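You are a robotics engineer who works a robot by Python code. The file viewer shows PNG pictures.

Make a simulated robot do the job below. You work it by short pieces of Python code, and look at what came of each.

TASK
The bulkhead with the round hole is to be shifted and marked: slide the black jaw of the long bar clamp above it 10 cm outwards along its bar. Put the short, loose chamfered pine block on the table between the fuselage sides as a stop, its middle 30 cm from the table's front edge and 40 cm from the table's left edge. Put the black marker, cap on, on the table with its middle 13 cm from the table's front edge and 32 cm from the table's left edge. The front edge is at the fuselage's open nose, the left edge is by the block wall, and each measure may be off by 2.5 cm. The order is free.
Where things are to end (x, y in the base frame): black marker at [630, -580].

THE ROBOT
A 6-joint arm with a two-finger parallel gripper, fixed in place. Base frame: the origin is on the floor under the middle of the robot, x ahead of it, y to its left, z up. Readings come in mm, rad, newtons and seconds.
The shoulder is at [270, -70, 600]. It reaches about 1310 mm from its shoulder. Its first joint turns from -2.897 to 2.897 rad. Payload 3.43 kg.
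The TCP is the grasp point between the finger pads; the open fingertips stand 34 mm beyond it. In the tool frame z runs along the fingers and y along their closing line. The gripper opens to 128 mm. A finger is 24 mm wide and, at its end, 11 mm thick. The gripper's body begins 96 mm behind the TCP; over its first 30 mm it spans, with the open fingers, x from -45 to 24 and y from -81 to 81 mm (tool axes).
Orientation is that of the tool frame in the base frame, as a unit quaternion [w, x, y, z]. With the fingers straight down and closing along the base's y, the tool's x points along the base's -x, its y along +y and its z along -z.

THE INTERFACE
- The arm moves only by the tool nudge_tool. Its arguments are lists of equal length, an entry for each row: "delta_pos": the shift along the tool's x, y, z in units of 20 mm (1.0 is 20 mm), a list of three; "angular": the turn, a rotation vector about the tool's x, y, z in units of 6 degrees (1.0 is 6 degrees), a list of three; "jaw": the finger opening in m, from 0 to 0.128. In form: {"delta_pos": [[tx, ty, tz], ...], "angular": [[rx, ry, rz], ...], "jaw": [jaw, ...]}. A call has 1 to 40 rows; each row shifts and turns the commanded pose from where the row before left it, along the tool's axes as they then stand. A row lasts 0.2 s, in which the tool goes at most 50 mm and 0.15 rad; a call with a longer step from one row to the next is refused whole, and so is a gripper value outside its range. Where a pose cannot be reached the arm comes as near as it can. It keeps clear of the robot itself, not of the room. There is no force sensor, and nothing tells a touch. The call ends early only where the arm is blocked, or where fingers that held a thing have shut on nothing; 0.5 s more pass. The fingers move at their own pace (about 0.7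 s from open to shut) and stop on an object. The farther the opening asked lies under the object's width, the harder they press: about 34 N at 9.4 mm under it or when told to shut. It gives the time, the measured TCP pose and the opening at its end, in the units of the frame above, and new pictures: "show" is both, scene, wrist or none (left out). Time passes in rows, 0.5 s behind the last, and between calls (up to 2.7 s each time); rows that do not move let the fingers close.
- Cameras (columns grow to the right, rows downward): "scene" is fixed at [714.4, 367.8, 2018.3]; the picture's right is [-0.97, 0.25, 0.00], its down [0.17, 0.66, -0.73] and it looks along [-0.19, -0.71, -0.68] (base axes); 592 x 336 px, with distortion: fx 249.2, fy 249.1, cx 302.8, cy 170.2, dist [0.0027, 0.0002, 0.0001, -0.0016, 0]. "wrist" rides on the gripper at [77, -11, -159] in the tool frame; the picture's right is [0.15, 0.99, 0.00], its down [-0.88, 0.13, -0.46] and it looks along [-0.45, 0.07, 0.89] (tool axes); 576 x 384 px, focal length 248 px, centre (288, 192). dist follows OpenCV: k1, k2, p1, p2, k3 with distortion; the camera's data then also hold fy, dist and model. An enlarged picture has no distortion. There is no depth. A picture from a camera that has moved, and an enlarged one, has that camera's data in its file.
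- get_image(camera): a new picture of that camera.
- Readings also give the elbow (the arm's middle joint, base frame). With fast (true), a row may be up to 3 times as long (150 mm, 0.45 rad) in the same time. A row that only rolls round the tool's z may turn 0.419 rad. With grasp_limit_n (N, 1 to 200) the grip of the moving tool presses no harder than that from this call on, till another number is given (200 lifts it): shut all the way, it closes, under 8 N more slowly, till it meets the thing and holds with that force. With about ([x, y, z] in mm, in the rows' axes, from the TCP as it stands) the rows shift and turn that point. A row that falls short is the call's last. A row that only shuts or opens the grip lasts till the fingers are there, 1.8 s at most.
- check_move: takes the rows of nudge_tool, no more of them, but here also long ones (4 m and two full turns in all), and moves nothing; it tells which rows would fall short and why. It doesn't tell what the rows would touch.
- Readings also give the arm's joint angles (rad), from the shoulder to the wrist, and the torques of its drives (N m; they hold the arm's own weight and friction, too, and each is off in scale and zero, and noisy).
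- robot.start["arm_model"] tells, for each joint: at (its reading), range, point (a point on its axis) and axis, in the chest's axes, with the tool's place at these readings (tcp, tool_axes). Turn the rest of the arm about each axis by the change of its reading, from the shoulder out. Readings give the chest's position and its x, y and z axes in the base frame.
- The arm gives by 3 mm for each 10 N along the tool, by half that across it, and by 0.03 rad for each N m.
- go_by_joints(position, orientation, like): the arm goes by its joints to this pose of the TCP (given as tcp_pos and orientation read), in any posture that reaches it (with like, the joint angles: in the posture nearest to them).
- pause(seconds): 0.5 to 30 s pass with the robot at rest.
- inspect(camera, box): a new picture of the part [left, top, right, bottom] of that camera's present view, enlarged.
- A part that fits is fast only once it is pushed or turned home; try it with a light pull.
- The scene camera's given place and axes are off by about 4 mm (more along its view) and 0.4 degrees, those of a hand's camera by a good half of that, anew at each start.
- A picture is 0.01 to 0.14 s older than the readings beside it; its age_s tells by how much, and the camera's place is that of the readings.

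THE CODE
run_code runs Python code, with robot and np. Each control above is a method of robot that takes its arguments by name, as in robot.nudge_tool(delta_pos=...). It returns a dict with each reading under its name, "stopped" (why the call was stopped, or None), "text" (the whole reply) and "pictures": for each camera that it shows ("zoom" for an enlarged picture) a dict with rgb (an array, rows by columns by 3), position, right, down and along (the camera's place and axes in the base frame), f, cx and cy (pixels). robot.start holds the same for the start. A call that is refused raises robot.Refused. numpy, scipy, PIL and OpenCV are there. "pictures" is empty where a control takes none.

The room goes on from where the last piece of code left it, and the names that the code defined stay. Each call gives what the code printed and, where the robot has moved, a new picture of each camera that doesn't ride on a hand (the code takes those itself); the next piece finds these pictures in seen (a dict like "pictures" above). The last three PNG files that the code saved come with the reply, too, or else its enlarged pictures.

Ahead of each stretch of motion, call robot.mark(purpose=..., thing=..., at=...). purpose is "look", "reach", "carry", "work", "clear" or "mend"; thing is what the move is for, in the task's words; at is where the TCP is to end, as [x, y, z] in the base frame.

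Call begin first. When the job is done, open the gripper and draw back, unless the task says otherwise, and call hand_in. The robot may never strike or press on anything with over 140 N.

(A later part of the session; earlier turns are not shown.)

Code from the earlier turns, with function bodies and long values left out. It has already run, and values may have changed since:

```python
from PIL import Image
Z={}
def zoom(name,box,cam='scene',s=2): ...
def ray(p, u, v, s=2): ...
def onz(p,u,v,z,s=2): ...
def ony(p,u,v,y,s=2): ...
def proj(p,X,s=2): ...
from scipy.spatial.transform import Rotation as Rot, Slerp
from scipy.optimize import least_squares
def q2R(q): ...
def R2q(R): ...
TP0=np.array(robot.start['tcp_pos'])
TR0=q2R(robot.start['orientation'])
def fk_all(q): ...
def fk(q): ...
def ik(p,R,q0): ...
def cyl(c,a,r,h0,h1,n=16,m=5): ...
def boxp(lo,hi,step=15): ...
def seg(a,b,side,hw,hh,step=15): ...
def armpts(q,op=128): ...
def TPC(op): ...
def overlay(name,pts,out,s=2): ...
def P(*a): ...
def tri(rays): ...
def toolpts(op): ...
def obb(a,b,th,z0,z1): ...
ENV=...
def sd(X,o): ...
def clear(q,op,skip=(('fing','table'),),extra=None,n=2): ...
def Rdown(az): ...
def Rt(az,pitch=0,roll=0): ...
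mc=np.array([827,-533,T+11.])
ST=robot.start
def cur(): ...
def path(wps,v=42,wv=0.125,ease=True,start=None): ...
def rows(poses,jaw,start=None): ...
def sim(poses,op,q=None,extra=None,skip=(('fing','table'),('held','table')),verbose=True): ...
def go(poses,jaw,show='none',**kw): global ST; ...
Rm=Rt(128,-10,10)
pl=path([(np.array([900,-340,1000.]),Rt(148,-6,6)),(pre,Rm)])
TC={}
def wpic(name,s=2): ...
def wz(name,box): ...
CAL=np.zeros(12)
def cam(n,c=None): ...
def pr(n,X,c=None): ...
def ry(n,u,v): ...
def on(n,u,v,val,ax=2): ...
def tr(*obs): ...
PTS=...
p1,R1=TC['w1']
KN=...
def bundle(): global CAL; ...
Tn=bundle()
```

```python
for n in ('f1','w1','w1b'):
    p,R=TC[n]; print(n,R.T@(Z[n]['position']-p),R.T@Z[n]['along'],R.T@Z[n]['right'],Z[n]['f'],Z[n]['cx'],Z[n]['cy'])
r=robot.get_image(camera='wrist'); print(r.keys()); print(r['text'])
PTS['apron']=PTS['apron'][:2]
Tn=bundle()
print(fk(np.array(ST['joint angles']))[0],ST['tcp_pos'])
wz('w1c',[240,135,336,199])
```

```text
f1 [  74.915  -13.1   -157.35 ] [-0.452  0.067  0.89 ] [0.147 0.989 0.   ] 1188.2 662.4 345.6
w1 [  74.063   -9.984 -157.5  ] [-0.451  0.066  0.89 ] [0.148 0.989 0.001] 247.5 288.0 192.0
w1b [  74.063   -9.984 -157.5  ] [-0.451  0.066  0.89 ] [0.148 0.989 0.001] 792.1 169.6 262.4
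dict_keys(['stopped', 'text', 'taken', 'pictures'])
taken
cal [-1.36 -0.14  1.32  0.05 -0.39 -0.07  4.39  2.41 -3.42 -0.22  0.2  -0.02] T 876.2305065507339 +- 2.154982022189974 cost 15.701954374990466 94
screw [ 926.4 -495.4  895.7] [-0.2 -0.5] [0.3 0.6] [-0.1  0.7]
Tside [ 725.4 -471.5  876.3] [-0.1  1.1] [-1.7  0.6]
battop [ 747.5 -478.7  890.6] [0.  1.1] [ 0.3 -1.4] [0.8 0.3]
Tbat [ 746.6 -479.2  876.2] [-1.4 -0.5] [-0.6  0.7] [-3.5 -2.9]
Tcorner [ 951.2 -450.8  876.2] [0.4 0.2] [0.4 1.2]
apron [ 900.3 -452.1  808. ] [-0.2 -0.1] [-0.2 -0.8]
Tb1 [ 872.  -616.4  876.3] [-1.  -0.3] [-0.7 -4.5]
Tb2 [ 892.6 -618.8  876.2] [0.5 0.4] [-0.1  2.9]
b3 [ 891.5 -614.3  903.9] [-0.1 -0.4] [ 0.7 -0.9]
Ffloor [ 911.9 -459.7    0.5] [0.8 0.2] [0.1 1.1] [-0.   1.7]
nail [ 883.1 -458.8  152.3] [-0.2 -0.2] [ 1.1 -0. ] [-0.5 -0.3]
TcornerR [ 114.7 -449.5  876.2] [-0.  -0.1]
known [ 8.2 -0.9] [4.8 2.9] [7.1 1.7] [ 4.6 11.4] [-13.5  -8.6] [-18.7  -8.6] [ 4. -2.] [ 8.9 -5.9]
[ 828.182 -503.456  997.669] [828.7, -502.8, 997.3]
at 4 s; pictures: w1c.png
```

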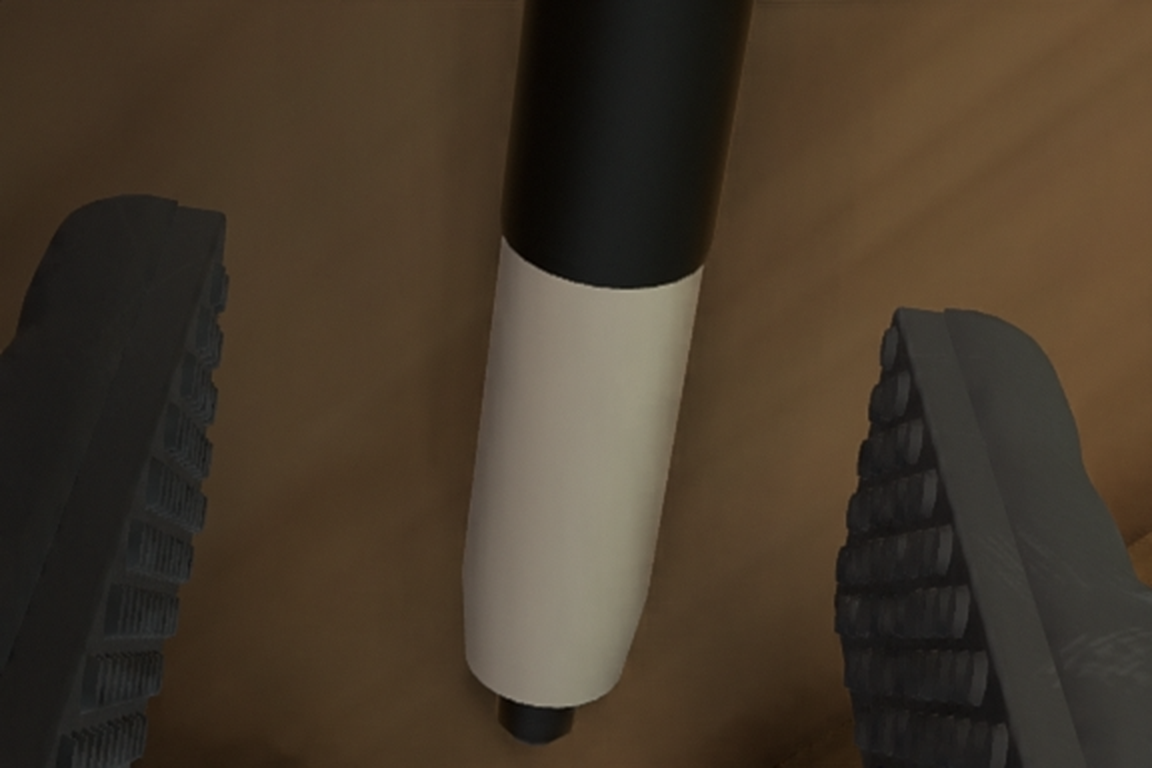

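```python
MW=TC['w1'][1].T@np.array([Z['w1']['right'],Z['w1']['down'],Z['w1']['along']]).T
def cam(n,c=None):
    c=CAL if c is None else c; z=Z[n]
    if n in TC:
        p,R=TC[n]; return p+R@(np.array([77,-11,-159])+c[6:9]), R@MW@Rot.from_rotvec(np.radians(c[9:12])).as_matrix()
    M=np.array([z['right'],z['down'],z['along']],float).T; o=np.array(z['position'],float)
    return o+M@c[0:3], M@Rot.from_rotvec(np.radians(c[3:6])).as_matrix()
Tn=bundle()
P('band',*tr(('z1',429,502),('w1b',353,293)));P('tail',*tr(('z1',345,445),('w1b',317,540)))
P('w',on('w1b',300,287,Tn+11),on('w1b',407,302,Tn+11),'tail',on('w1b',317,540,Tn+10),'cap end',on('w1a',512,552,Tn+13),'capseam',on('w1b',325,62,Tn+12),on('w1b',447,78,Tn+12))
T=Tn
a=on('z4',689,445,T); b=on('z1',705,574,T); c=on('z8',417,393,T); d=on('z8',58,453,T)
P('Rfront',a,on('z8',557,290,a[1],1),'Lfront',b,on('z2',500,360,b[1],1)); P('bulk',c,d,on('z3',338,333,c[1],1),on('z5',365,313,c[1],1))
```

```text
cal [-1.12 -0.48 -0.46  0.08 -0.3  -0.04  1.75  1.25 -1.83 -0.14  0.13  0.08] T 875.562245275734 +- 1.862690504775407 cost 7.025023465470423 94
screw [ 924.6 -497.   894.8] [-0.2 -0.5] [0.3 0.6] [-0.   0.4]
Tside [ 723.1 -472.5  875.7] [0.2 1.2] [-1.3  1.1]
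battop [ 745.3 -479.7  890.2] [0.2 1. ] [ 0.4 -1.5] [1.5 0.6]
Tbat [ 744.4 -480.3  875.5] [-1.2 -0.5] [-0.4  0.7] [-2.9 -2.2]
Tcorner [ 949.6 -452.2  875.5] [0.3 0.1] [0.8 0.9]
apron [ 898.4 -453.4  807.1] [-0.2 -0.1] [-0.2 -0.8]
Tb1 [ 869.8 -618.1  875.6] [-0.8 -0.5] [-0.2 -4.2]
Tb2 [ 890.5 -620.5  875.5] [0.7 0.3] [0.4 3.1]
b3 [ 889.6 -616.6  902.6] [-0.1 -0.5] [ 0.9 -1.1]
Ffloor [ 909.4 -460.3    0.4] [0.7 0.2] [0.  0.5] [0.2 1.9]
nail [ 880.8 -459.6  151.4] [-0.3 -0. ] [ 0.9 -0.9] [-0.4  0.1]
TcornerR [ 111.  -449.9  875.5] [-0.  -0.2]
known [ 1.  -2.8] [-1.8  1.4] [ 1.8 -1.5] [-0.   8.9] [ 4.7 -1. ] [-1.1 -1.9] [-0.9  0.6] [ 4.1 -3.3]
band [ 840.7 -538.4  885.2] [0.2 0.2]
tail [ 877.4 -583.7  883.9] [0.2 0.2]
w [ 833.2 -544.7  886.6] [ 847.7 -530.9  886.6] tail [ 876.9 -582.8  885.6] cap end [ 790.8 -477.3  888.6] capseam [ 805.8 -511.5  887.6] [ 820.9 -497.5  887.6]
Rfront [ 263.  -466.8  875.6] [ 264.2 -466.8 1347.7] Lfront [ 721.7 -472.9  875.6] [ 720.7 -472.9 1357. ]
bulk [ 225.8 -881.1  875.6] [ 715.6 -885.8  875.6] [ 214.1 -881.1 1366.6] [ 760.9 -881.1 1376.4]
at 4 s; pictures: none, as the robot has not moved
```

```python
ENV.update({'table':obb([530,-449],[530,-3000],842,0,T),
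 'left':obb([721,-471],[762,-885],7,T,1376),
 'right':obb([263,-465],[216,-885],8,T,1370),
 'bulk':obb([215,-884],[762,-884],8,T,1376),
 'rail':obb([925,-450],[925,-2000],52,T,T+20),
 'batten':obb([736,-480],[778,-860],18,T,T+15),
 'square':obb([410,-490],[555,-490],90,T,T+20)})
mc=np.array([834.4,-530.5,T+11])
def lowest(R,op): return (np.array([[x,y,34] for x in(-12,12) for y in (-op/2-8,op/2+8)])@R.T)[:,2].min()
for pitch,roll in [(-10,6),(-10,8),(-12,7),(-8,8),(-10,10)]:
    R=Rt(129,pitch,roll); zt=T+1-lowest(R,32); dd=(zt-mc[2])/-R[2,2]; p=mc-R[:,2]*dd
    q,e=ik(p,R,ST['joint angles']); print(pitch,roll,round(dd,1),p,clear(q,32,n=3))
for az in (129,115,100,90,75):
    R=Rt(az,-10,8); p=np.array([630,-580,T+11])-R[:,2]*30
    q,e=ik(p,R,ST['joint angles']); print(az,q,clear(q,45,n=3))
```

```text
-10 6 28.5 [ 833.566 -524.814  914.443] [(18.4, 'fore2', 'left'), (26.0, 'cam', 'left'), (34.6, 'body', 'left')]
-10 8 29.3 [ 834.319 -524.022  915.124] [(24.8, 'fore2', 'left'), (31.5, 'cam', 'left'), (35.4, 'fing', 'rail')]
-12 7 29.3 [ 833.282 -523.576  914.973] [(22.9, 'fore2', 'left'), (28.6, 'cam', 'left'), (33.6, 'body', 'left')]
-8 8 28.9 [ 834.964 -524.869  914.898] [(23.9, 'fore2', 'left'), (32.2, 'cam', 'left'), (35.2, 'fing', 'rail')]
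-10 10 30.1 [ 835.111 -523.198  915.757] [(31.9, 'fore2', 'left'), (35.2, 'fing', 'rail'), (37.2, 'cam', 'left')]
129 [ 0.893  0.065  0.     1.609 -0.143  1.291  0.012] [(17.5, 'body', 'left'), (27.8, 'wrist', 'left'), (50.5, 'link6', 'left')]
115 [ 0.873  0.085  0.     1.585 -0.184  1.338  0.279] [(10.2, 'body', 'left'), (12.0, 'wrist', 'left'), (36.0, 'link6', 'left')]
100 [ 0.859  0.111  0.     1.553 -0.213  1.398  0.553] [(-3.5, 'wrist', 'left'), (8.1, 'body', 'left'), (21.9, 'link6', 'left')]
90 [ 0.853  0.131  0.     1.529 -0.223  1.441  0.729] [(-3.2, 'wrist', 'left'), (4.7, 'body', 'left'), (13.3, 'link6', 'left')]
75 [ 0.852  0.161  0.     1.491 -0.225  1.507  0.985] [(-3.5, 'body', 'left'), (-3.4, 'wrist', 'left'), (4.0, 'link6', 'left')]
at 4 s; pictures: none, as the robot has not moved
```

```python
Rm=Rt(129,-10,8); pg=mc-Rm[:,2]*29.3
pl=path([(pg-Rm[:,2]*12,Rm)],v=35)
sim(pl,40,verbose=False)
go(pl,35)
wpic('w2'); wz('w2a',[210,100,360,200]); zoom('s3',[210,190,300,241])
```

```text
worst (26.7, 'fore2', 'left')
at [ 835.2 -519.9  925.7] err [ 0.9  1.5 -1.1] deg [0.  0.1 0.3] open 34.4 None
[0.611, 0.274, 0.0, 1.318, -0.182, 1.421, 0.288] [0.24, -35.97, -0.96, -15.49, -0.17, 0.01, -0.22]
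s3 {'position': array([ 714.4,  367.8, 2018.3]), 'right': array([-0.967,  0.255,  0.   ]), 'down': array([ 0.173,  0.656, -0.735]), 'along': array([-0.187, -0.71 , -0.678]), 'f': 1634.2, 'cx': 608.7, 'cy': -129.9, 'age_s': 0.037} (335, 592, 3)
at 5 s; pictures: scene, w2.png, w2a.png, s3.png
```

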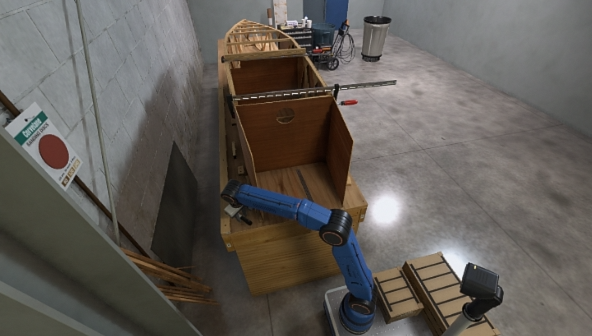

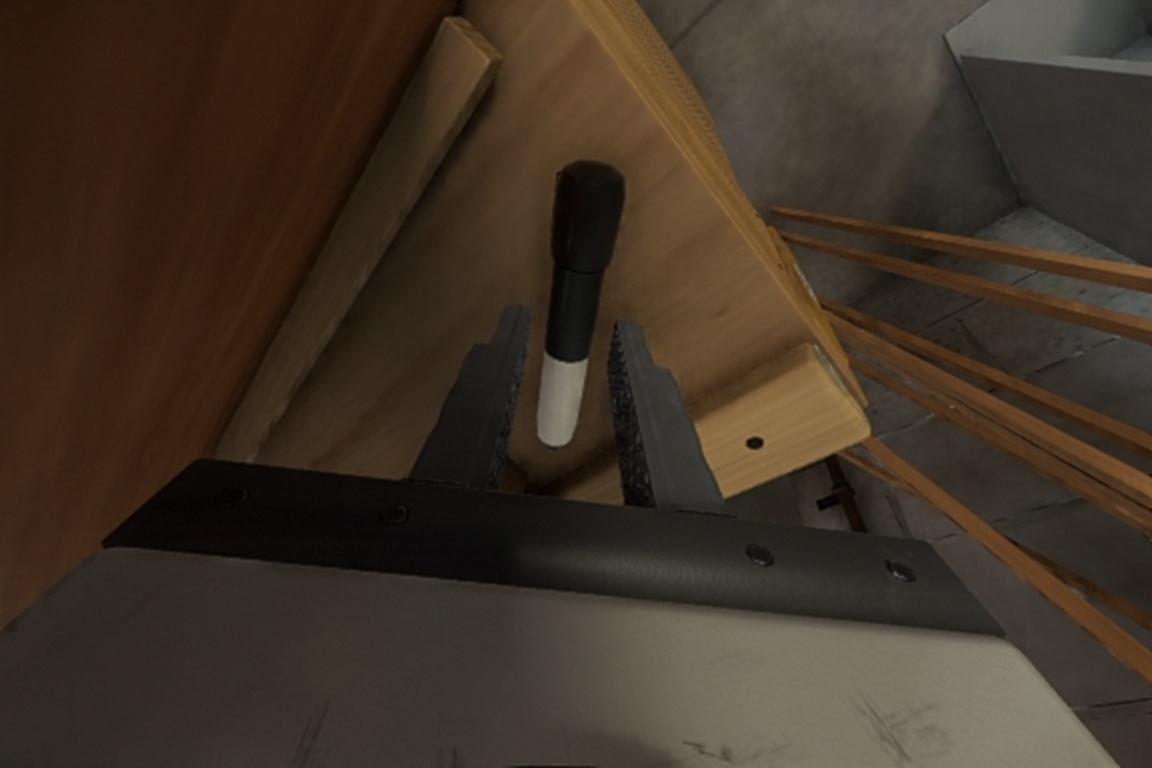

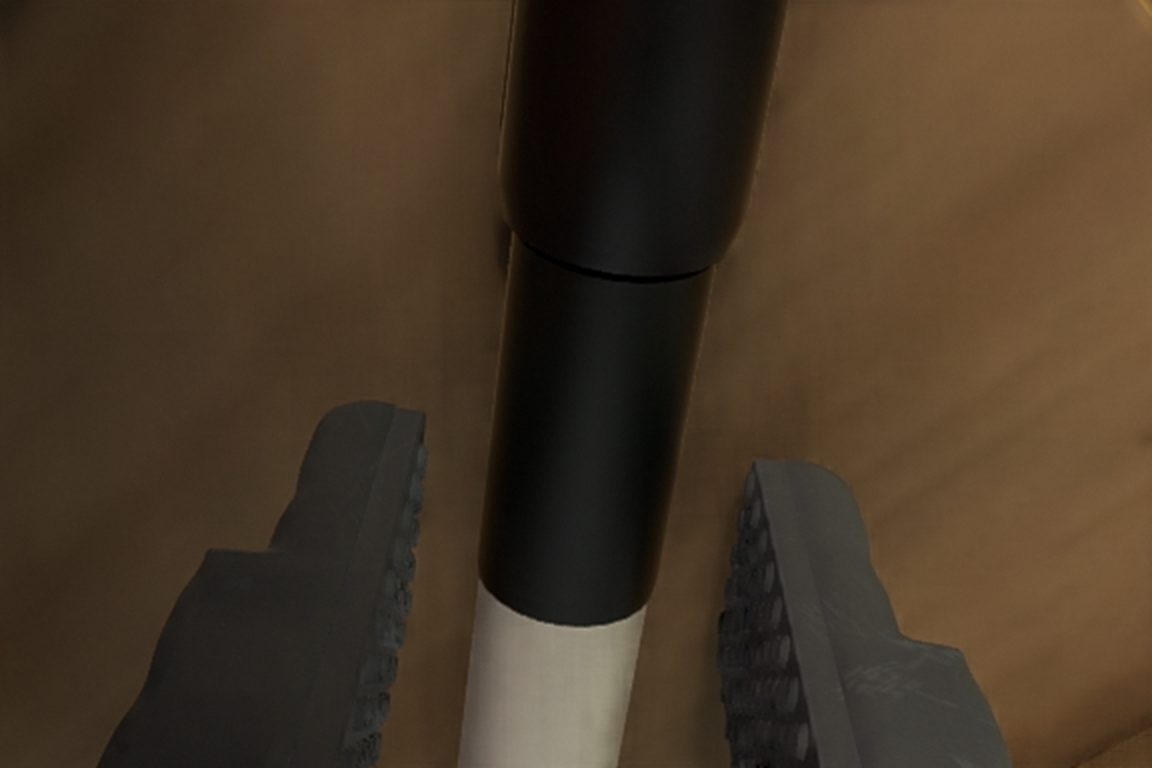

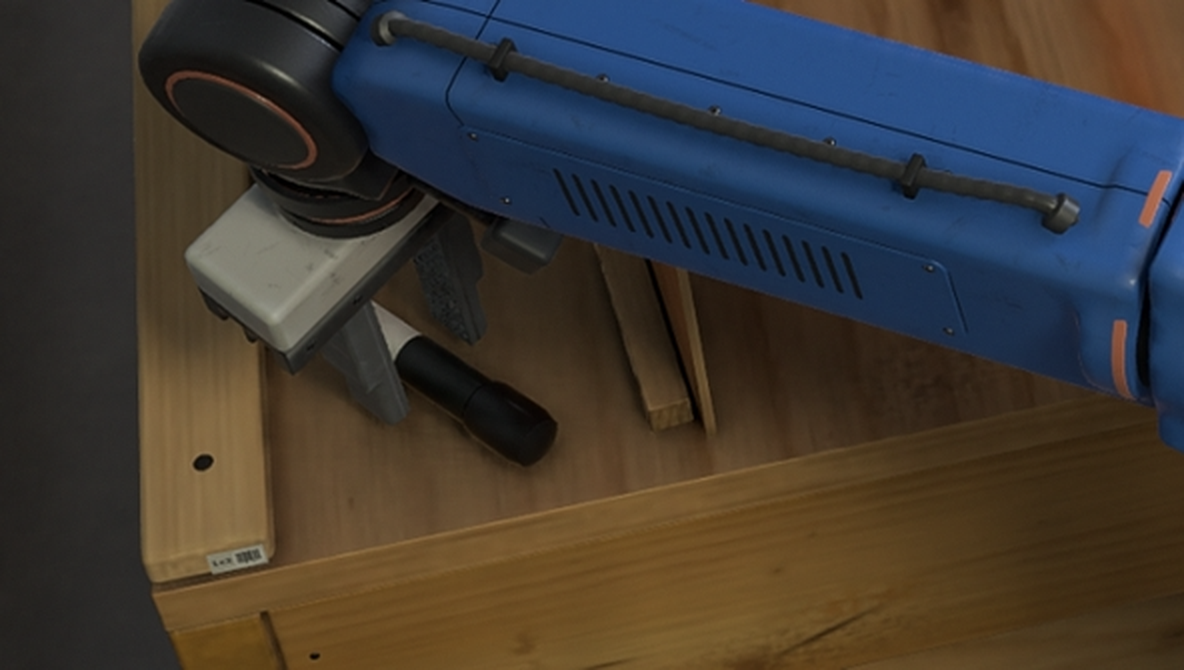

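```python
P('pred screw',pr('w2',[924.6,-497,894.8]),'obs 755,443','battop',pr('w2',[745.3,-479.7,890.2]),'obs 491,62')
P('band w2',on('w2a',480,577,T+10),on('w2a',648,602,T+10))
p,R=cur(); P('tips in scene',pr('s3',p+R@[12,-17.2,34]),pr('s3',p+R@[12,17.2,34]))
P('band s',on('z1',417,520,T+10),on('z1',443,485,T+10))
print(R.T@(mc-p))
```

```text
pred screw [751.4 442.8] obs 755,443 battop [488.   61.6] obs 491,62
band w2 [ 834.4 -544.3  885.6] [ 849.  -530.6  885.6]
tips in scene [469.  348.5] [411.  408.6]
band s [ 847.  -529.3  885.6] [ 833.8 -546.6  885.6]
[-0.782 -1.739 40.511]
at 5 s; pictures: none, as the robot has not moved
```

```python
mc=np.array([835.2,-530.3,T+11]); pg=mc-Rm[:,2]*29.3
pl=path([(pg,Rm)],v=15)
pl2=pl+[pl[-1]]
go(pl2,[35]*len(pl)+[0],grasp_limit_n=25)
wz('w3',[190,60,400,240])
```

```text
at [ 835.3 -523.8  917.9] err [0.2 0.  2.8] deg [-0.7 -0.  -0.3] open 19.9 None
[0.618, 0.276, 0.0, 1.332, -0.173, 1.4, 0.272] [2.55, -31.19, -1.45, -12.38, -0.77, 0.84, -0.2]
at 7 s; pictures: scene, w3.png
```

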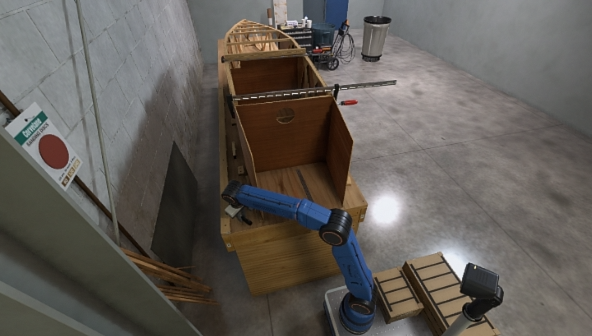

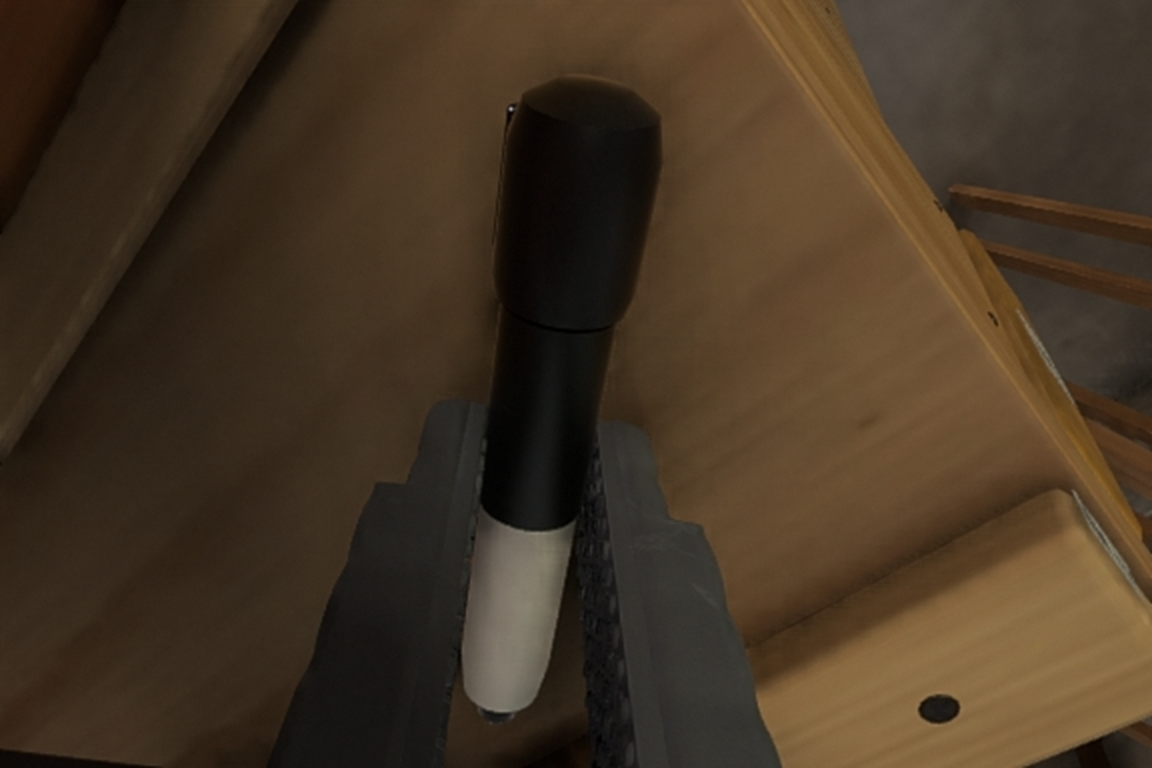

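```python
pG,RG_=cur(); zgrip=pG[2]
ax=np.array([np.cos(np.radians(129)),np.sin(np.radians(129)),0])
heldM=(cyl(mc,ax,13,-70,70,10,12)-pG)@RG_
mloc=RG_.T@(mc-pG)
Rp=Rt(133,-10,5); pp=np.array([630,-580,T+11])-Rp@mloc
robot.mark(purpose='carry',thing='black marker',at=pp.round().tolist())
pl=path([(pG+[0,12,40],Rm)],v=25)
go(pl,0)
wz('w4',[190,60,400,240])
pl=path([(np.array([805,-415,975.]),Rt(131,-10,8)),(np.array([720,-362,980.]),Rt(133,-10,7)),(np.array([632,-420,975.]),Rt(133,-10,5)),(np.array([624,-530,955.]),Rp),(pp+[0,0,12],Rp)],v=38)
sim(pl,20,extra=heldM)
```

```text
at [ 836.3 -512.6  955.2] err [ 1.  -0.8 -2.7] deg [ 0.6  0.  -0.1] open 19.9 None
[0.597, 0.274, 0.0, 1.258, -0.192, 1.482, 0.284] [0.84, -36.83, -1.47, -16.37, -0.29, 0.25, -0.02]
0 [ 836. -501.  958.] [ 0.58  0.26  1.27 -0.19  1.48  0.3 ]  [(25.1, 'held', 'rail'), (43.3, 'body', 'left')]
1 [ 831. -474.  964.] [ 0.55  0.23  1.31 -0.2   1.49  0.32]  [(32.4, 'held', 'rail'), (41.1, 'body', 'left')]
2 [ 819. -440.  971.] [ 0.52  0.17  1.36 -0.19  1.49  0.34]  [(43.7, 'body', 'left'), (45.2, 'held', 'rail')]
3 [ 801. -409.  976.] [ 0.49  0.12  1.42 -0.19  1.48  0.36]  [(49.9, 'body', 'left'), (61.0, 'held', 'rail')]
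4 [ 774. -384.  978.] [ 0.48  0.05  1.5  -0.19  1.47  0.36]  [(46.7, 'body', 'left'), (69.6, 'fing', 'left')]
5 [ 742. -367.  980.] [ 0.48 -0.02  1.57 -0.18  1.47  0.34]  [(50.9, 'body', 'left'), (65.7, 'held', 'left')]
6 [ 706. -364.  980.] [ 0.51 -0.07  1.63 -0.16  1.45  0.3 ]  [(44.9, 'held', 'left'), (60.7, 'body', 'left')]
7 [ 672. -378.  979.] [ 0.58 -0.11  1.67 -0.14  1.44  0.24]  [(27.6, 'held', 'left'), (62.4, 'held', 'batten')]
8 [ 643. -401.  977.] [ 0.66 -0.13  1.69 -0.12  1.42  0.16]  [(27.2, 'held', 'left'), (59.3, 'held', 'batten')]
9 [ 630. -434.  973.] [ 0.74 -0.11  1.68 -0.1   1.41  0.08]  [(30.3, 'held', 'left'), (59.8, 'body', 'left')]
10 [ 626. -470.  968.] [ 0.8  -0.08  1.65 -0.09  1.39  0.02]  [(36.1, 'body', 'left'), (37.4, 'held', 'left')]
11 [ 624. -506.  961.] [ 0.85 -0.03  1.62 -0.08  1.37 -0.03]  [(23.1, 'body', 'left'), (30.2, 'held', 'square')]
12 [ 624. -541.  951.] [ 0.89  0.01  1.59 -0.07  1.35 -0.07]  [(22.2, 'held', 'square'), (26.6, 'body', 'left')]
13 [ 627. -565.  937.] [ 0.92  0.05  1.58 -0.07  1.33 -0.09]  [(18.6, 'held', 'square'), (26.2, 'body', 'left')]
14 [ 629. -574.  930.] [ 0.92  0.06  1.58 -0.07  1.31 -0.1 ]  [(18.3, 'held', 'square'), (25.5, 'body', 'left')]
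at 8 s; pictures: scene, w4.png
```

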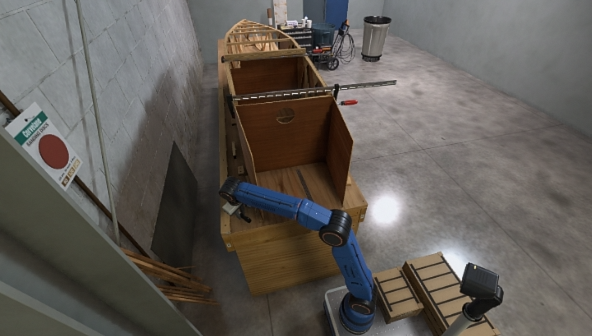

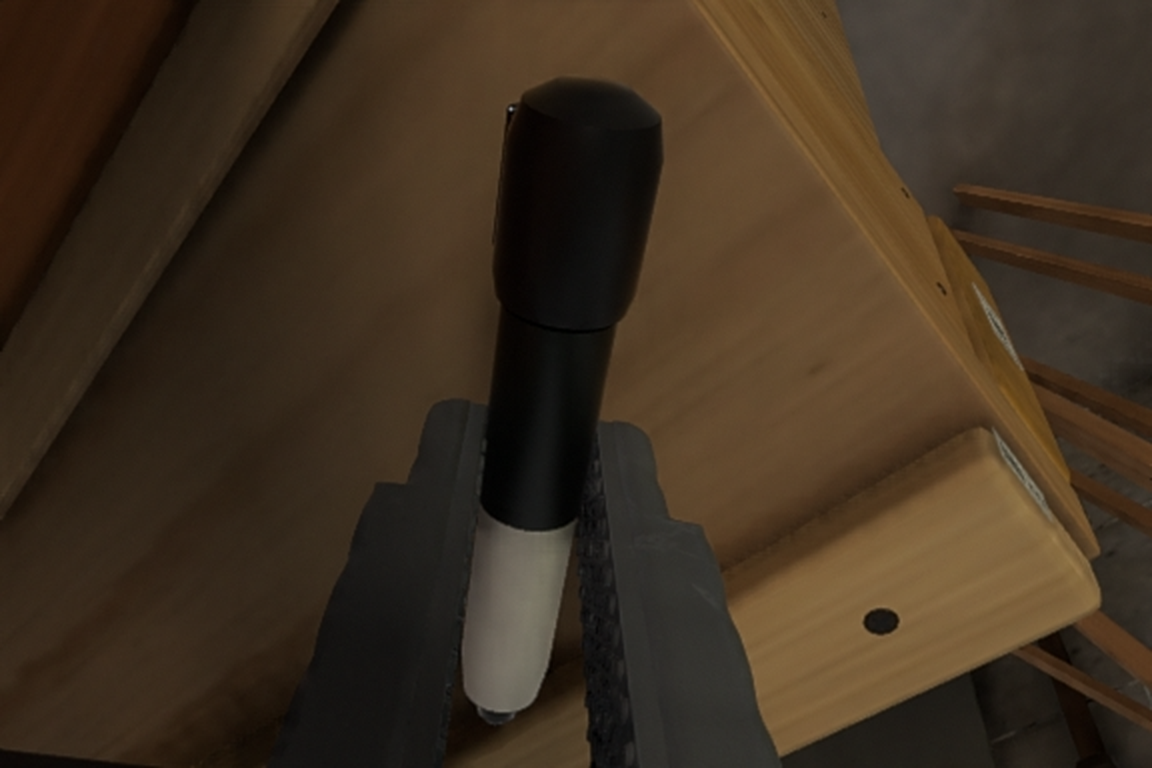

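```python
pl=path([(np.array([805,-410,975.]),Rt(131,-10,8)),(np.array([715,-352,980.]),Rt(133,-10,7)),(np.array([626,-412,975.]),Rt(133,-10,4)),(np.array([620,-525,958.]),Rt(133,-10,4)),(pp+[0,0,14],Rp)],v=38)
sim(pl,20,extra=heldM,verbose=False)
print(robot.check_move(**rows(pl,0))['text'])
go(pl,0)
wpic('w5'); wz('w5a',[190,60,400,240]); zoom('s5',[215,160,375,250])
```

```text
worst (18.2, 'held', 'square')
every row is in reach
at [ 629.  -574.1  931.7] err [ 0.3  0.3 -0.3] deg [-0.1 -0.  -0. ] open 19.9 None
[0.925, 0.065, 0.0, 1.573, -0.068, 1.319, -0.103] [1.21, -26.78, -1.66, -15.68, -0.13, 0.08, -0.03]
s5 {'position': array([ 714.4,  367.8, 2018.3]), 'right': array([-0.967,  0.255,  0.   ]), 'down': array([ 0.173,  0.656, -0.735]), 'along': array([-0.187, -0.71 , -0.678]), 'f': 922.7, 'cx': 324.2, 'cy': 38.2, 'age_s': 0.04} (335, 592, 3)
at 12 s; pictures: scene, w5.png, w5a.png, s5.png
```

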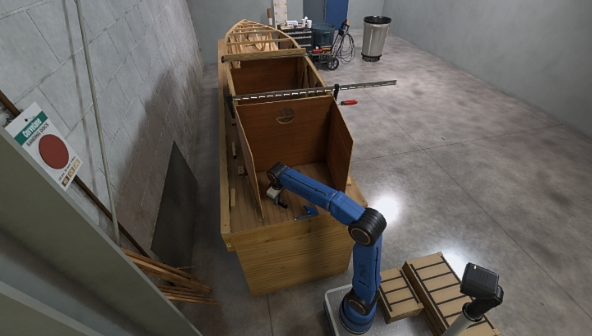

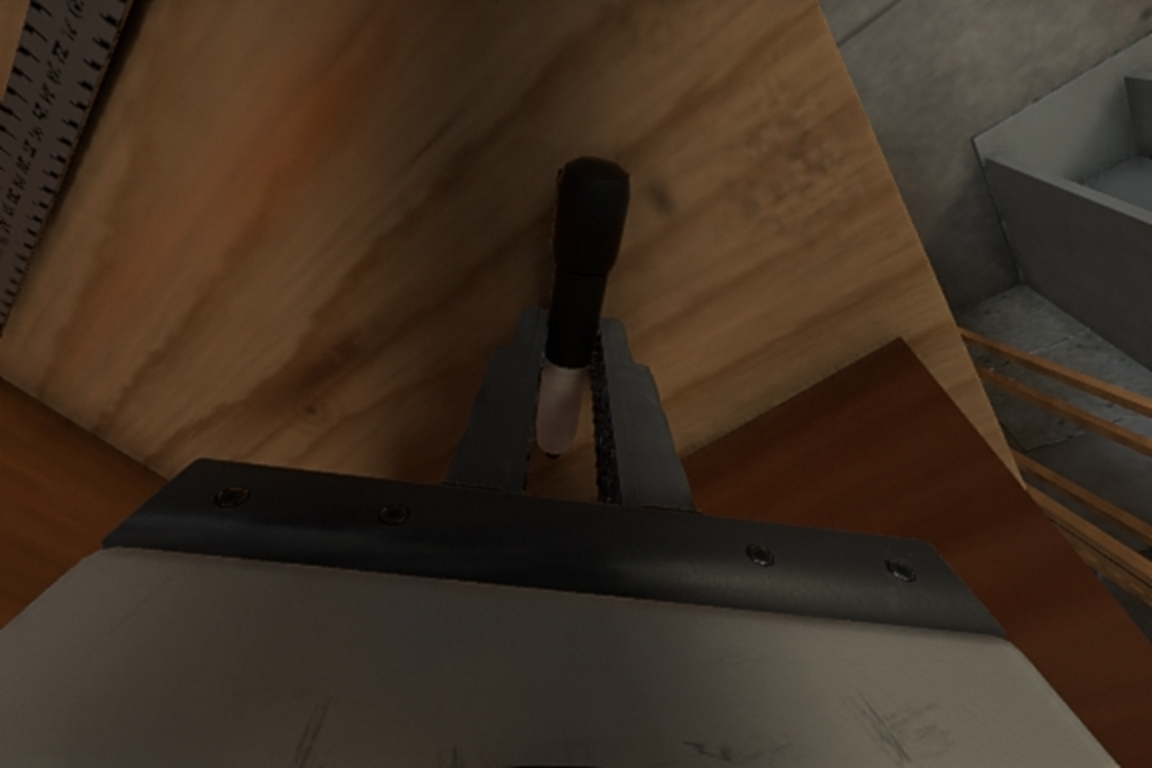

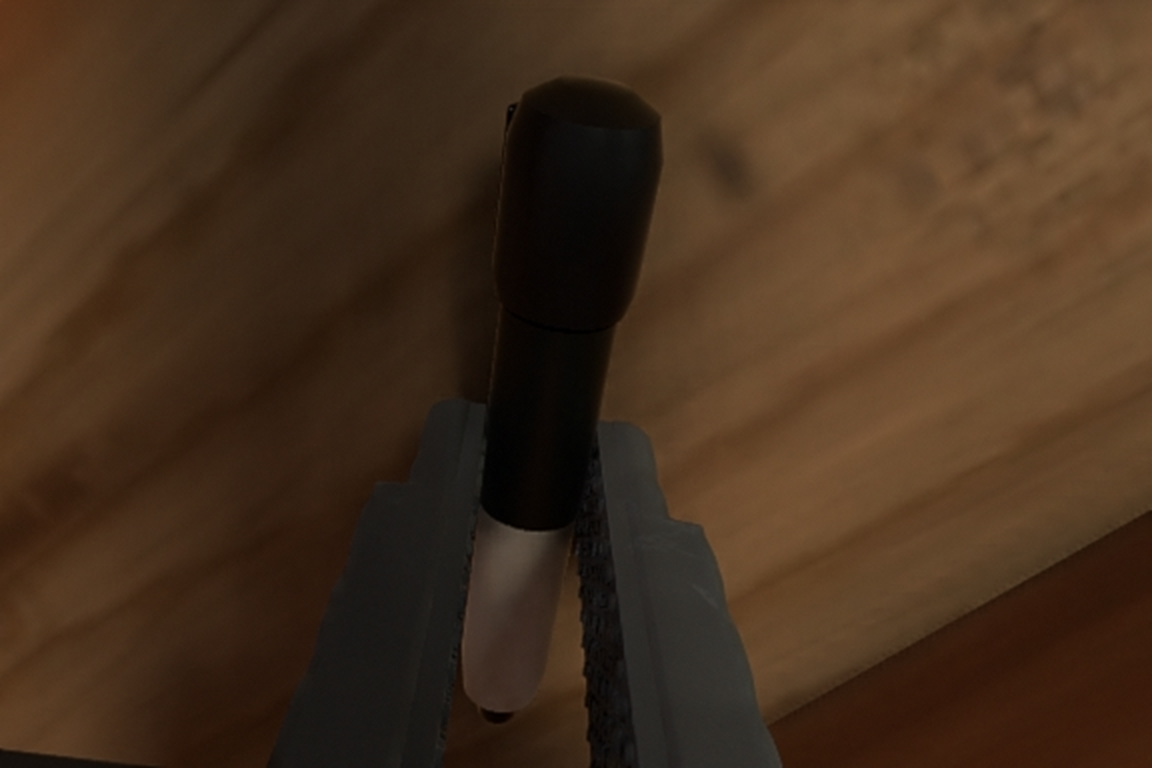

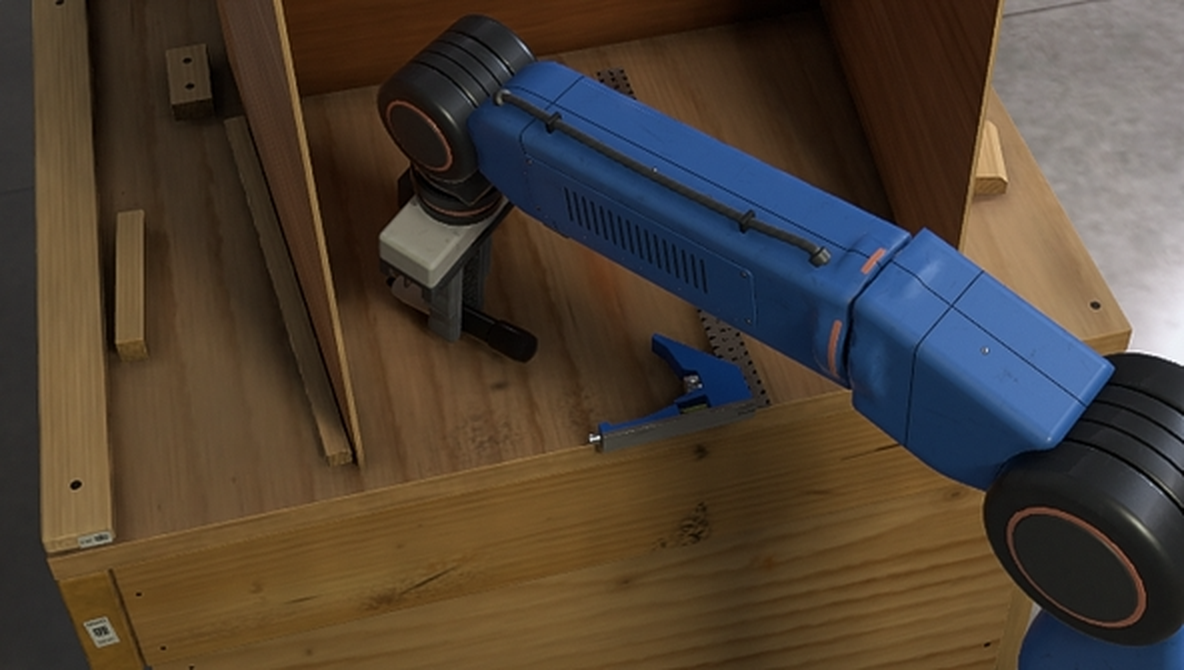

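```python
CMD=cur()
def path_c(wps,**k): return path(wps,start=CMD,**k)
def go(poses,jaw,show='none',**kw):
    global ST,CMD
    ST=robot.nudge_tool(**rows(poses,jaw,start=CMD),show=show,**kw)
    p,R=cur(); P('at',p,'err',p-poses[-1][0],'deg',np.degrees(Rot.from_matrix(poses[-1][1].T@R).as_rotvec()),'open',ST['opening'],str(ST['stopped']))
    print(ST['joint angles'],ST['joint torques'])
    CMD=poses[-1] if ST['stopped'] is None else cur()
pl=path_c([(pp+[0,0,-0.8],Rp)],v=14)
go(pl+[pl[-1]]*2,[0]*(len(pl)+1)+[36])
wz('w6',[190,60,400,240])
P('block',on('z7',497,496,T),on('z7',395,499,T))
b0=on('z7',497,496,T)
P(on('z7',502,461,b0[1],1),on('z7',481,446,b0[1]-1.3,1))
h=on('z7',481,446,b0[1]-1.3,1)[2]
P(on('z7',446,268,h),on('z7',466,285,h-6))
```

```text
at [ 628.9 -575.6  916.7] err [ 0.2 -1.2 -0.5] deg [-0.   0.2 -0.2] open 35.4 None
[0.925, 0.065, 0.0, 1.602, -0.07, 1.293, -0.101] [0.45, -23.52, -1.63, -14.12, 0.48, 0.12, -0.31]
block [ 149.1 -615.6  875.6] [ 175.9 -621.5  875.6]
[ 149.5 -615.6  889.1] [ 155.8 -616.9  895.2]
[ 138.8 -682.8  895.2] [ 132.9 -680.7  889.2]
at 13 s; pictures: scene, w6.png
```

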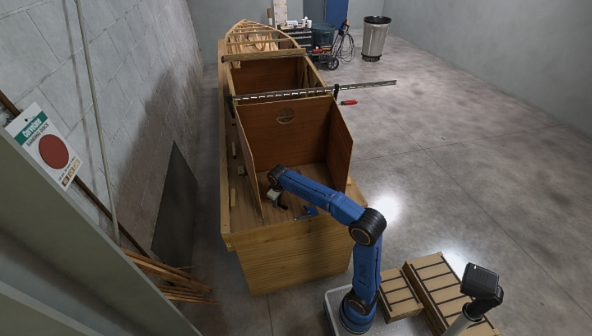

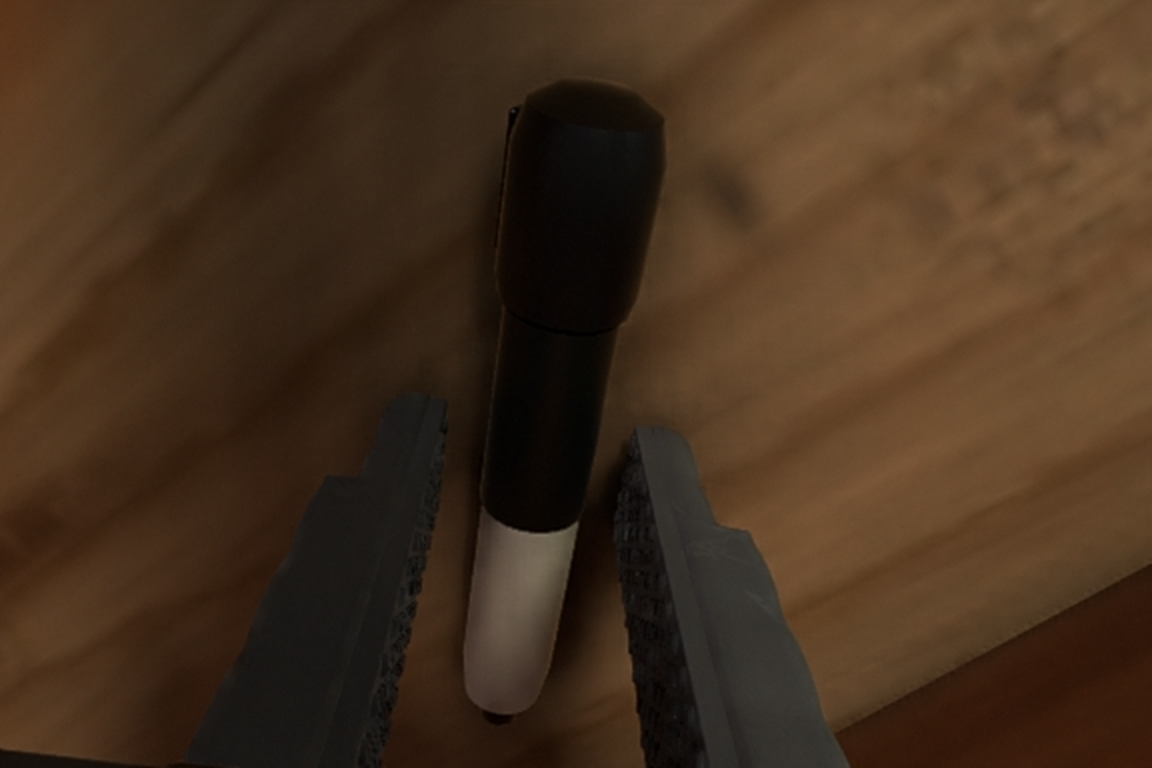

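```python
bc=np.array([160,-653.5,T+10])
ENV['marker']=obb([630-70*np.cos(np.radians(133)),-581-70*np.sin(np.radians(133))],[630+70*np.cos(np.radians(133)),-581+70*np.sin(np.radians(133))],24,T,T+24)
for az,op in ((75.5,60),(165.5,90)):
  for pitch,roll in [(0,0),(-10,0),(-10,-4),(-6,0),(-10,-6)]:
    R=Rt(az,pitch,roll); p=bc-R[:,2]*29
    q,e=ik(p,R,[1.7,0,0,1.6,0,1.4,0]); print(az,pitch,roll,R[:,2],q,clear(q,op,n=3))
Rb=Rt(75.5,-10,-4); preb=bc-Rb[:,2]*(29+65)
pl=path_c([(np.array([618,-560,965.]),Rt(131,-10,3)),(np.array([450,-440,1000.]),Rt(112,-10,0)),(np.array([265,-385,1000.]),Rt(90,-10,-2)),(np.array([160,-465,995.]),Rt(77,-10,-4)),(np.array([154,-580,987.]),Rb),(preb,Rb)])
jw=[36]*3+[64]*(len(pl)-3)
sim(pl,jw)
print(robot.check_move(**rows(pl,jw,start=CMD))['text'])
```

```text
75.5 0 0 [ 0.  0. -1.] [ 1.755  0.101  0.     1.554 -0.     1.483  0.069] [(12.1, 'body', 'right'), (22.9, 'wrist', 'right'), (25.4, 'fore2', 'right')]
75.5 -10 0 [-0.043 -0.168 -0.985] [ 1.748  0.015  0.     1.664 -0.014  1.286  0.078] [(7.4, 'body', 'right'), (16.2, 'wrist', 'right'), (22.5, 'fore2', 'right')]
75.5 -10 -4 [ 0.023 -0.185 -0.982] [1.784 0.013 0.    1.667 0.064 1.282 0.033] [(17.4, 'body', 'right'), (29.2, 'fing', 'right'), (33.2, 'wrist', 'right')]
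75.5 -6 0 [-0.026 -0.101 -0.995] [ 1.751  0.049  0.     1.619 -0.008  1.366  0.074] [(9.2, 'body', 'right'), (18.9, 'wrist', 'right'), (23.9, 'fore2', 'right')]
75.5 -10 -6 [ 0.056 -0.194 -0.979] [1.802 0.012 0.    1.669 0.103 1.281 0.01 ] [(21.6, 'body', 'right'), (31.2, 'fing', 'right'), (40.7, 'fore2', 'right')]
165.5 0 0 [ 0.  0. -1.] [ 1.761  0.103  0.     1.552  0.003  1.487 -1.508] [(24.1, 'body', 'right'), (26.6, 'wrist', 'right'), (27.9, 'fore2', 'right')]
165.5 -10 0 [ 0.168 -0.043 -0.985] [ 1.844  0.101  0.     1.564  0.178  1.482 -1.608] [(46.3, 'body', 'right'), (54.2, 'fore2', 'right'), (56.8, 'fing', 'right')]
165.5 -10 -4 [ 0.185  0.023 -0.982] [ 1.844  0.136  0.     1.522  0.176  1.557 -1.593] [(47.6, 'body', 'right'), (54.0, 'fore2', 'right'), (56.8, 'fing', 'right')]
165.5 -6 0 [ 0.101 -0.026 -0.995] [ 1.811  0.101  0.     1.558  0.108  1.482 -1.568] [(37.3, 'body', 'right'), (43.6, 'fore2', 'right'), (52.6, 'wrist', 'right')]
165.5 -10 -6 [ 0.194  0.056 -0.979] [ 1.843  0.153  0.     1.502  0.176  1.594 -1.586] [(48.2, 'body', 'right'), (54.0, 'fore2', 'right'), (56.8, 'fing', 'right')]
0 [ 627. -572.  930.] [ 0.93  0.06  1.58 -0.06  1.31 -0.1 ]  [(4.2, 'fing', 'marker'), (27.1, 'body', 'left')]
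1 [ 621. -564.  959.] [ 0.93  0.04  1.54 -0.04  1.38 -0.09]  [(24.6, 'fing', 'marker'), (33.7, 'body', 'left')]
2 [ 597. -539.  978.] [ 0.95 -0.01  1.56 -0.02  1.41 -0.05]  [(43.5, 'fing', 'marker'), (53.4, 'fing', 'square')]
3 [ 567. -514.  987.] [ 0.97 -0.07  1.61 -0.01  1.43 -0.02]  [(56.8, 'fing', 'square'), (57.6, 'fing', 'marker')]
4 [ 535. -491.  993.] [ 1.   -0.14  1.66 -0.01  1.45  0.02]  [(62.1, 'fing', 'square'), (72.8, 'fing', 'marker')]
5 [ 502. -468.  997.] [ 1.03 -0.2   1.7  -0.01  1.46  0.05]  [(66.2, 'fing', 'square'), (97.6, 'fing', 'marker')]
6 [ 468. -448. 1000.] [ 1.08 -0.26  1.75 -0.01  1.48  0.07]  [(68.6, 'fing', 'square'), (127.0, 'fing', 'marker')]
7 [ 431. -432. 1000.] [ 1.14 -0.31  1.78 -0.01  1.49  0.09]  [(70.1, 'fing', 'square'), (103.4, 'body', 'right')]
8 [ 394. -417. 1000.] [ 1.22 -0.36  1.82 -0.01  1.5   0.08]  [(72.1, 'body', 'right'), (75.9, 'fing', 'square')]
9 [ 356. -403. 1000.] [ 1.32 -0.4   1.85  0.    1.52  0.06]  [(39.7, 'body', 'right'), (58.7, 'fing', 'right')]
10 [ 318. -392. 1000.] [ 1.43 -0.43  1.86  0.02  1.53  0.02]  [(37.8, 'body', 'right'), (51.8, 'fing', 'right')]
11 [ 278. -386. 1000.] [ 1.57 -0.45  1.87  0.04  1.54 -0.03]  [(50.8, 'body', 'right'), (61.5, 'fing', 'right')]
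12 [ 239. -391. 1000.] [ 1.71 -0.43  1.87  0.06  1.53 -0.08]  [(45.0, 'body', 'right'), (55.3, 'fing', 'right')]
13 [ 203. -410.  998.] [ 1.82 -0.39  1.85  0.07  1.52 -0.11]  [(20.5, 'body', 'right'), (33.8, 'fing', 'right')]
14 [ 174. -437.  997.] [ 1.88 -0.34  1.81  0.08  1.5  -0.12]  [(33.3, 'body', 'right'), (39.8, 'fing', 'right')]
15 [ 159. -473.  994.] [ 1.89 -0.27  1.77  0.08  1.47 -0.08]  [(39.9, 'body', 'right'), (47.2, 'fing', 'right')]
16 [ 156. -513.  992.] [ 1.86 -0.2   1.72  0.08  1.45 -0.04]  [(36.0, 'body', 'right'), (45.6, 'fing', 'right')]
17 [ 154. -553.  989.] [ 1.84 -0.14  1.67  0.07  1.44 -0.01]  [(32.9, 'body', 'right'), (42.7, 'fing', 'right')]
18 [ 154. -593.  985.] [ 1.82 -0.07  1.61  0.07  1.42  0.01]  [(28.5, 'body', 'right'), (38.3, 'fing', 'right')]
19 [ 157. -624.  980.] [ 1.8  -0.02  1.57  0.07  1.41  0.03]  [(22.9, 'body', 'right'), (32.7, 'fing', 'right')]
20 [ 158. -636.  978.] [ 1.79 -0.    1.55  0.06  1.41  0.03]  [(20.2, 'body', 'right'), (30.0, 'fing', 'right')]
every row is in reach
at 13 s; pictures: scene
```

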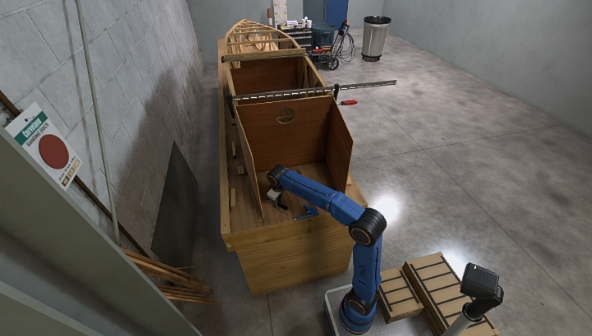

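```python
Rb=Rt(165.5,-10,0); preb=bc-Rb[:,2]*(29+60)
pl=path_c([(np.array([620,-562,965.]),Rt(134,-10,3)),(np.array([455,-435,1000.]),Rt(148,-10,0)),(np.array([270,-362,1000.]),Rt(160,-10,0)),(np.array([165,-450,995.]),Rb),(np.array([147,-575,985.]),Rb),(preb,Rb)])
jw=[36]*(len(pl)-7)+[92]*7
sim(pl,jw)
print(robot.check_move(**rows(pl,jw,start=CMD))['text'])
```

```text
0 [ 628. -572.  930.] [ 0.93  0.06  1.58 -0.06  1.31 -0.11]  [(4.1, 'fing', 'marker'), (27.0, 'body', 'left')]
1 [ 622. -565.  960.] [ 0.94  0.05  1.54 -0.04  1.38 -0.13]  [(25.1, 'fing', 'marker'), (33.3, 'body', 'left')]
2 [ 599. -540.  979.] [ 0.96 -0.01  1.56  0.01  1.41 -0.2 ]  [(44.2, 'fing', 'marker'), (56.6, 'fing', 'square')]
3 [ 569. -515.  988.] [ 0.99 -0.07  1.6   0.03  1.43 -0.27]  [(56.6, 'fing', 'marker'), (57.0, 'fing', 'square')]
4 [ 538. -490.  994.] [ 1.03 -0.13  1.65  0.05  1.45 -0.35]  [(62.4, 'fing', 'square'), (74.5, 'fing', 'marker')]
5 [ 506. -467.  998.] [ 1.07 -0.19  1.7   0.07  1.47 -0.44]  [(66.4, 'fing', 'square'), (103.4, 'fing', 'marker')]
6 [ 472. -445. 1000.] [ 1.13 -0.25  1.74  0.09  1.5  -0.55]  [(68.6, 'fing', 'square'), (97.4, 'cam', 'right')]
7 [ 437. -425. 1000.] [ 1.2  -0.3   1.78  0.11  1.52 -0.67]  [(68.9, 'fing', 'square'), (82.8, 'cam', 'right')]
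8 [ 402. -406. 1000.] [ 1.29 -0.35  1.81  0.13  1.55 -0.8 ]  [(63.0, 'wrist', 'right'), (63.6, 'body', 'right')]
9 [ 365. -389. 1000.] [ 1.39 -0.39  1.84  0.14  1.59 -0.94]  [(49.7, 'body', 'right'), (49.7, 'wrist', 'right')]
10 [ 328. -374. 1000.] [ 1.52 -0.42  1.86  0.16  1.62 -1.09]  [(46.6, 'body', 'right'), (66.4, 'wrist', 'right')]
11 [ 289. -364. 1000.] [ 1.66 -0.43  1.87  0.17  1.66 -1.27]  [(41.1, 'body', 'right'), (66.3, 'fing', 'right')]
12 [ 250. -366. 1000.] [ 1.8  -0.42  1.86  0.18  1.68 -1.45]  [(31.1, 'body', 'right'), (61.1, 'fing', 'right')]
13 [ 215. -386.  999.] [ 1.89 -0.36  1.83  0.18  1.68 -1.57]  [(37.3, 'body', 'right'), (57.1, 'fing', 'right')]
14 [ 186. -414.  997.] [ 1.94 -0.3   1.79  0.18  1.67 -1.65]  [(56.0, 'body', 'right'), (65.9, 'fing', 'right')]
15 [ 166. -448.  995.] [ 1.96 -0.23  1.74  0.18  1.66 -1.69]  [(66.9, 'body', 'right'), (82.3, 'link6', 'right')]
16 [ 156. -487.  993.] [ 1.94 -0.16  1.68  0.18  1.64 -1.69]  [(66.5, 'body', 'right'), (76.3, 'fing', 'right')]
17 [ 151. -527.  990.] [ 1.92 -0.1   1.63  0.18  1.63 -1.67]  [(64.8, 'body', 'right'), (75.2, 'fing', 'right')]
18 [ 147. -567.  986.] [ 1.9  -0.03  1.57  0.18  1.62 -1.64]  [(63.5, 'body', 'right'), (73.9, 'fing', 'right')]
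19 [ 146. -606.  981.] [ 1.88  0.04  1.5   0.18  1.61 -1.62]  [(60.6, 'body', 'right'), (68.8, 'fore2', 'right')]
20 [ 145. -637.  976.] [ 1.87  0.09  1.46  0.18  1.61 -1.61]  [(57.9, 'body', 'right'), (63.1, 'fore2', 'right')]
21 [ 145. -650.  973.] [ 1.86  0.11  1.43  0.18  1.61 -1.6 ]  [(56.6, 'body', 'right'), (60.9, 'fore2', 'right')]
every row is in reach
at 13 s; pictures: scene
```

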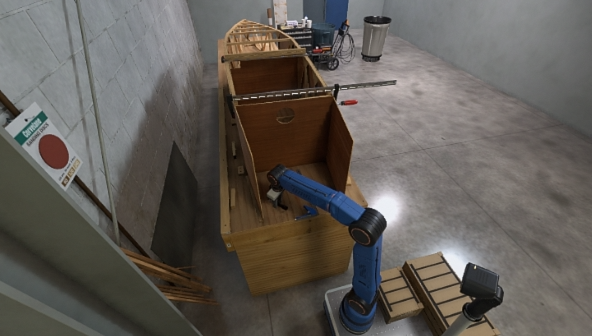

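```python
robot.mark(purpose='reach',thing='short, loose chamfered pine block',at=(bc-Rb[:,2]*29).round().tolist())
go(pl,jw)
wpic('w7'); wz('w7a',[200,70,380,190]); zoom('s7',[240,175,339,231])
```

```text
at [ 144.1 -650.5  972. ] err [-0.9 -0.9 -1.2] deg [-0.2  0.1 -0.2] open 92.3 None
[1.859, 0.108, 0.0, 1.435, 0.176, 1.606, -1.604] [0.6, -28.67, -1.79, -15.58, 0.42, 0.16, -0.15]
s7 {'position': array([ 714.4,  367.8, 2018.3]), 'right': array([-0.967,  0.255,  0.   ]), 'down': array([ 0.173,  0.656, -0.735]), 'along': array([-0.187, -0.71 , -0.678]), 'f': 1488.0, 'cx': 374.9, 'cy': -28.6, 'age_s': 0.041} (335, 592, 3)
at 18 s; pictures: scene, w7.png, w7a.png, s7.png
```

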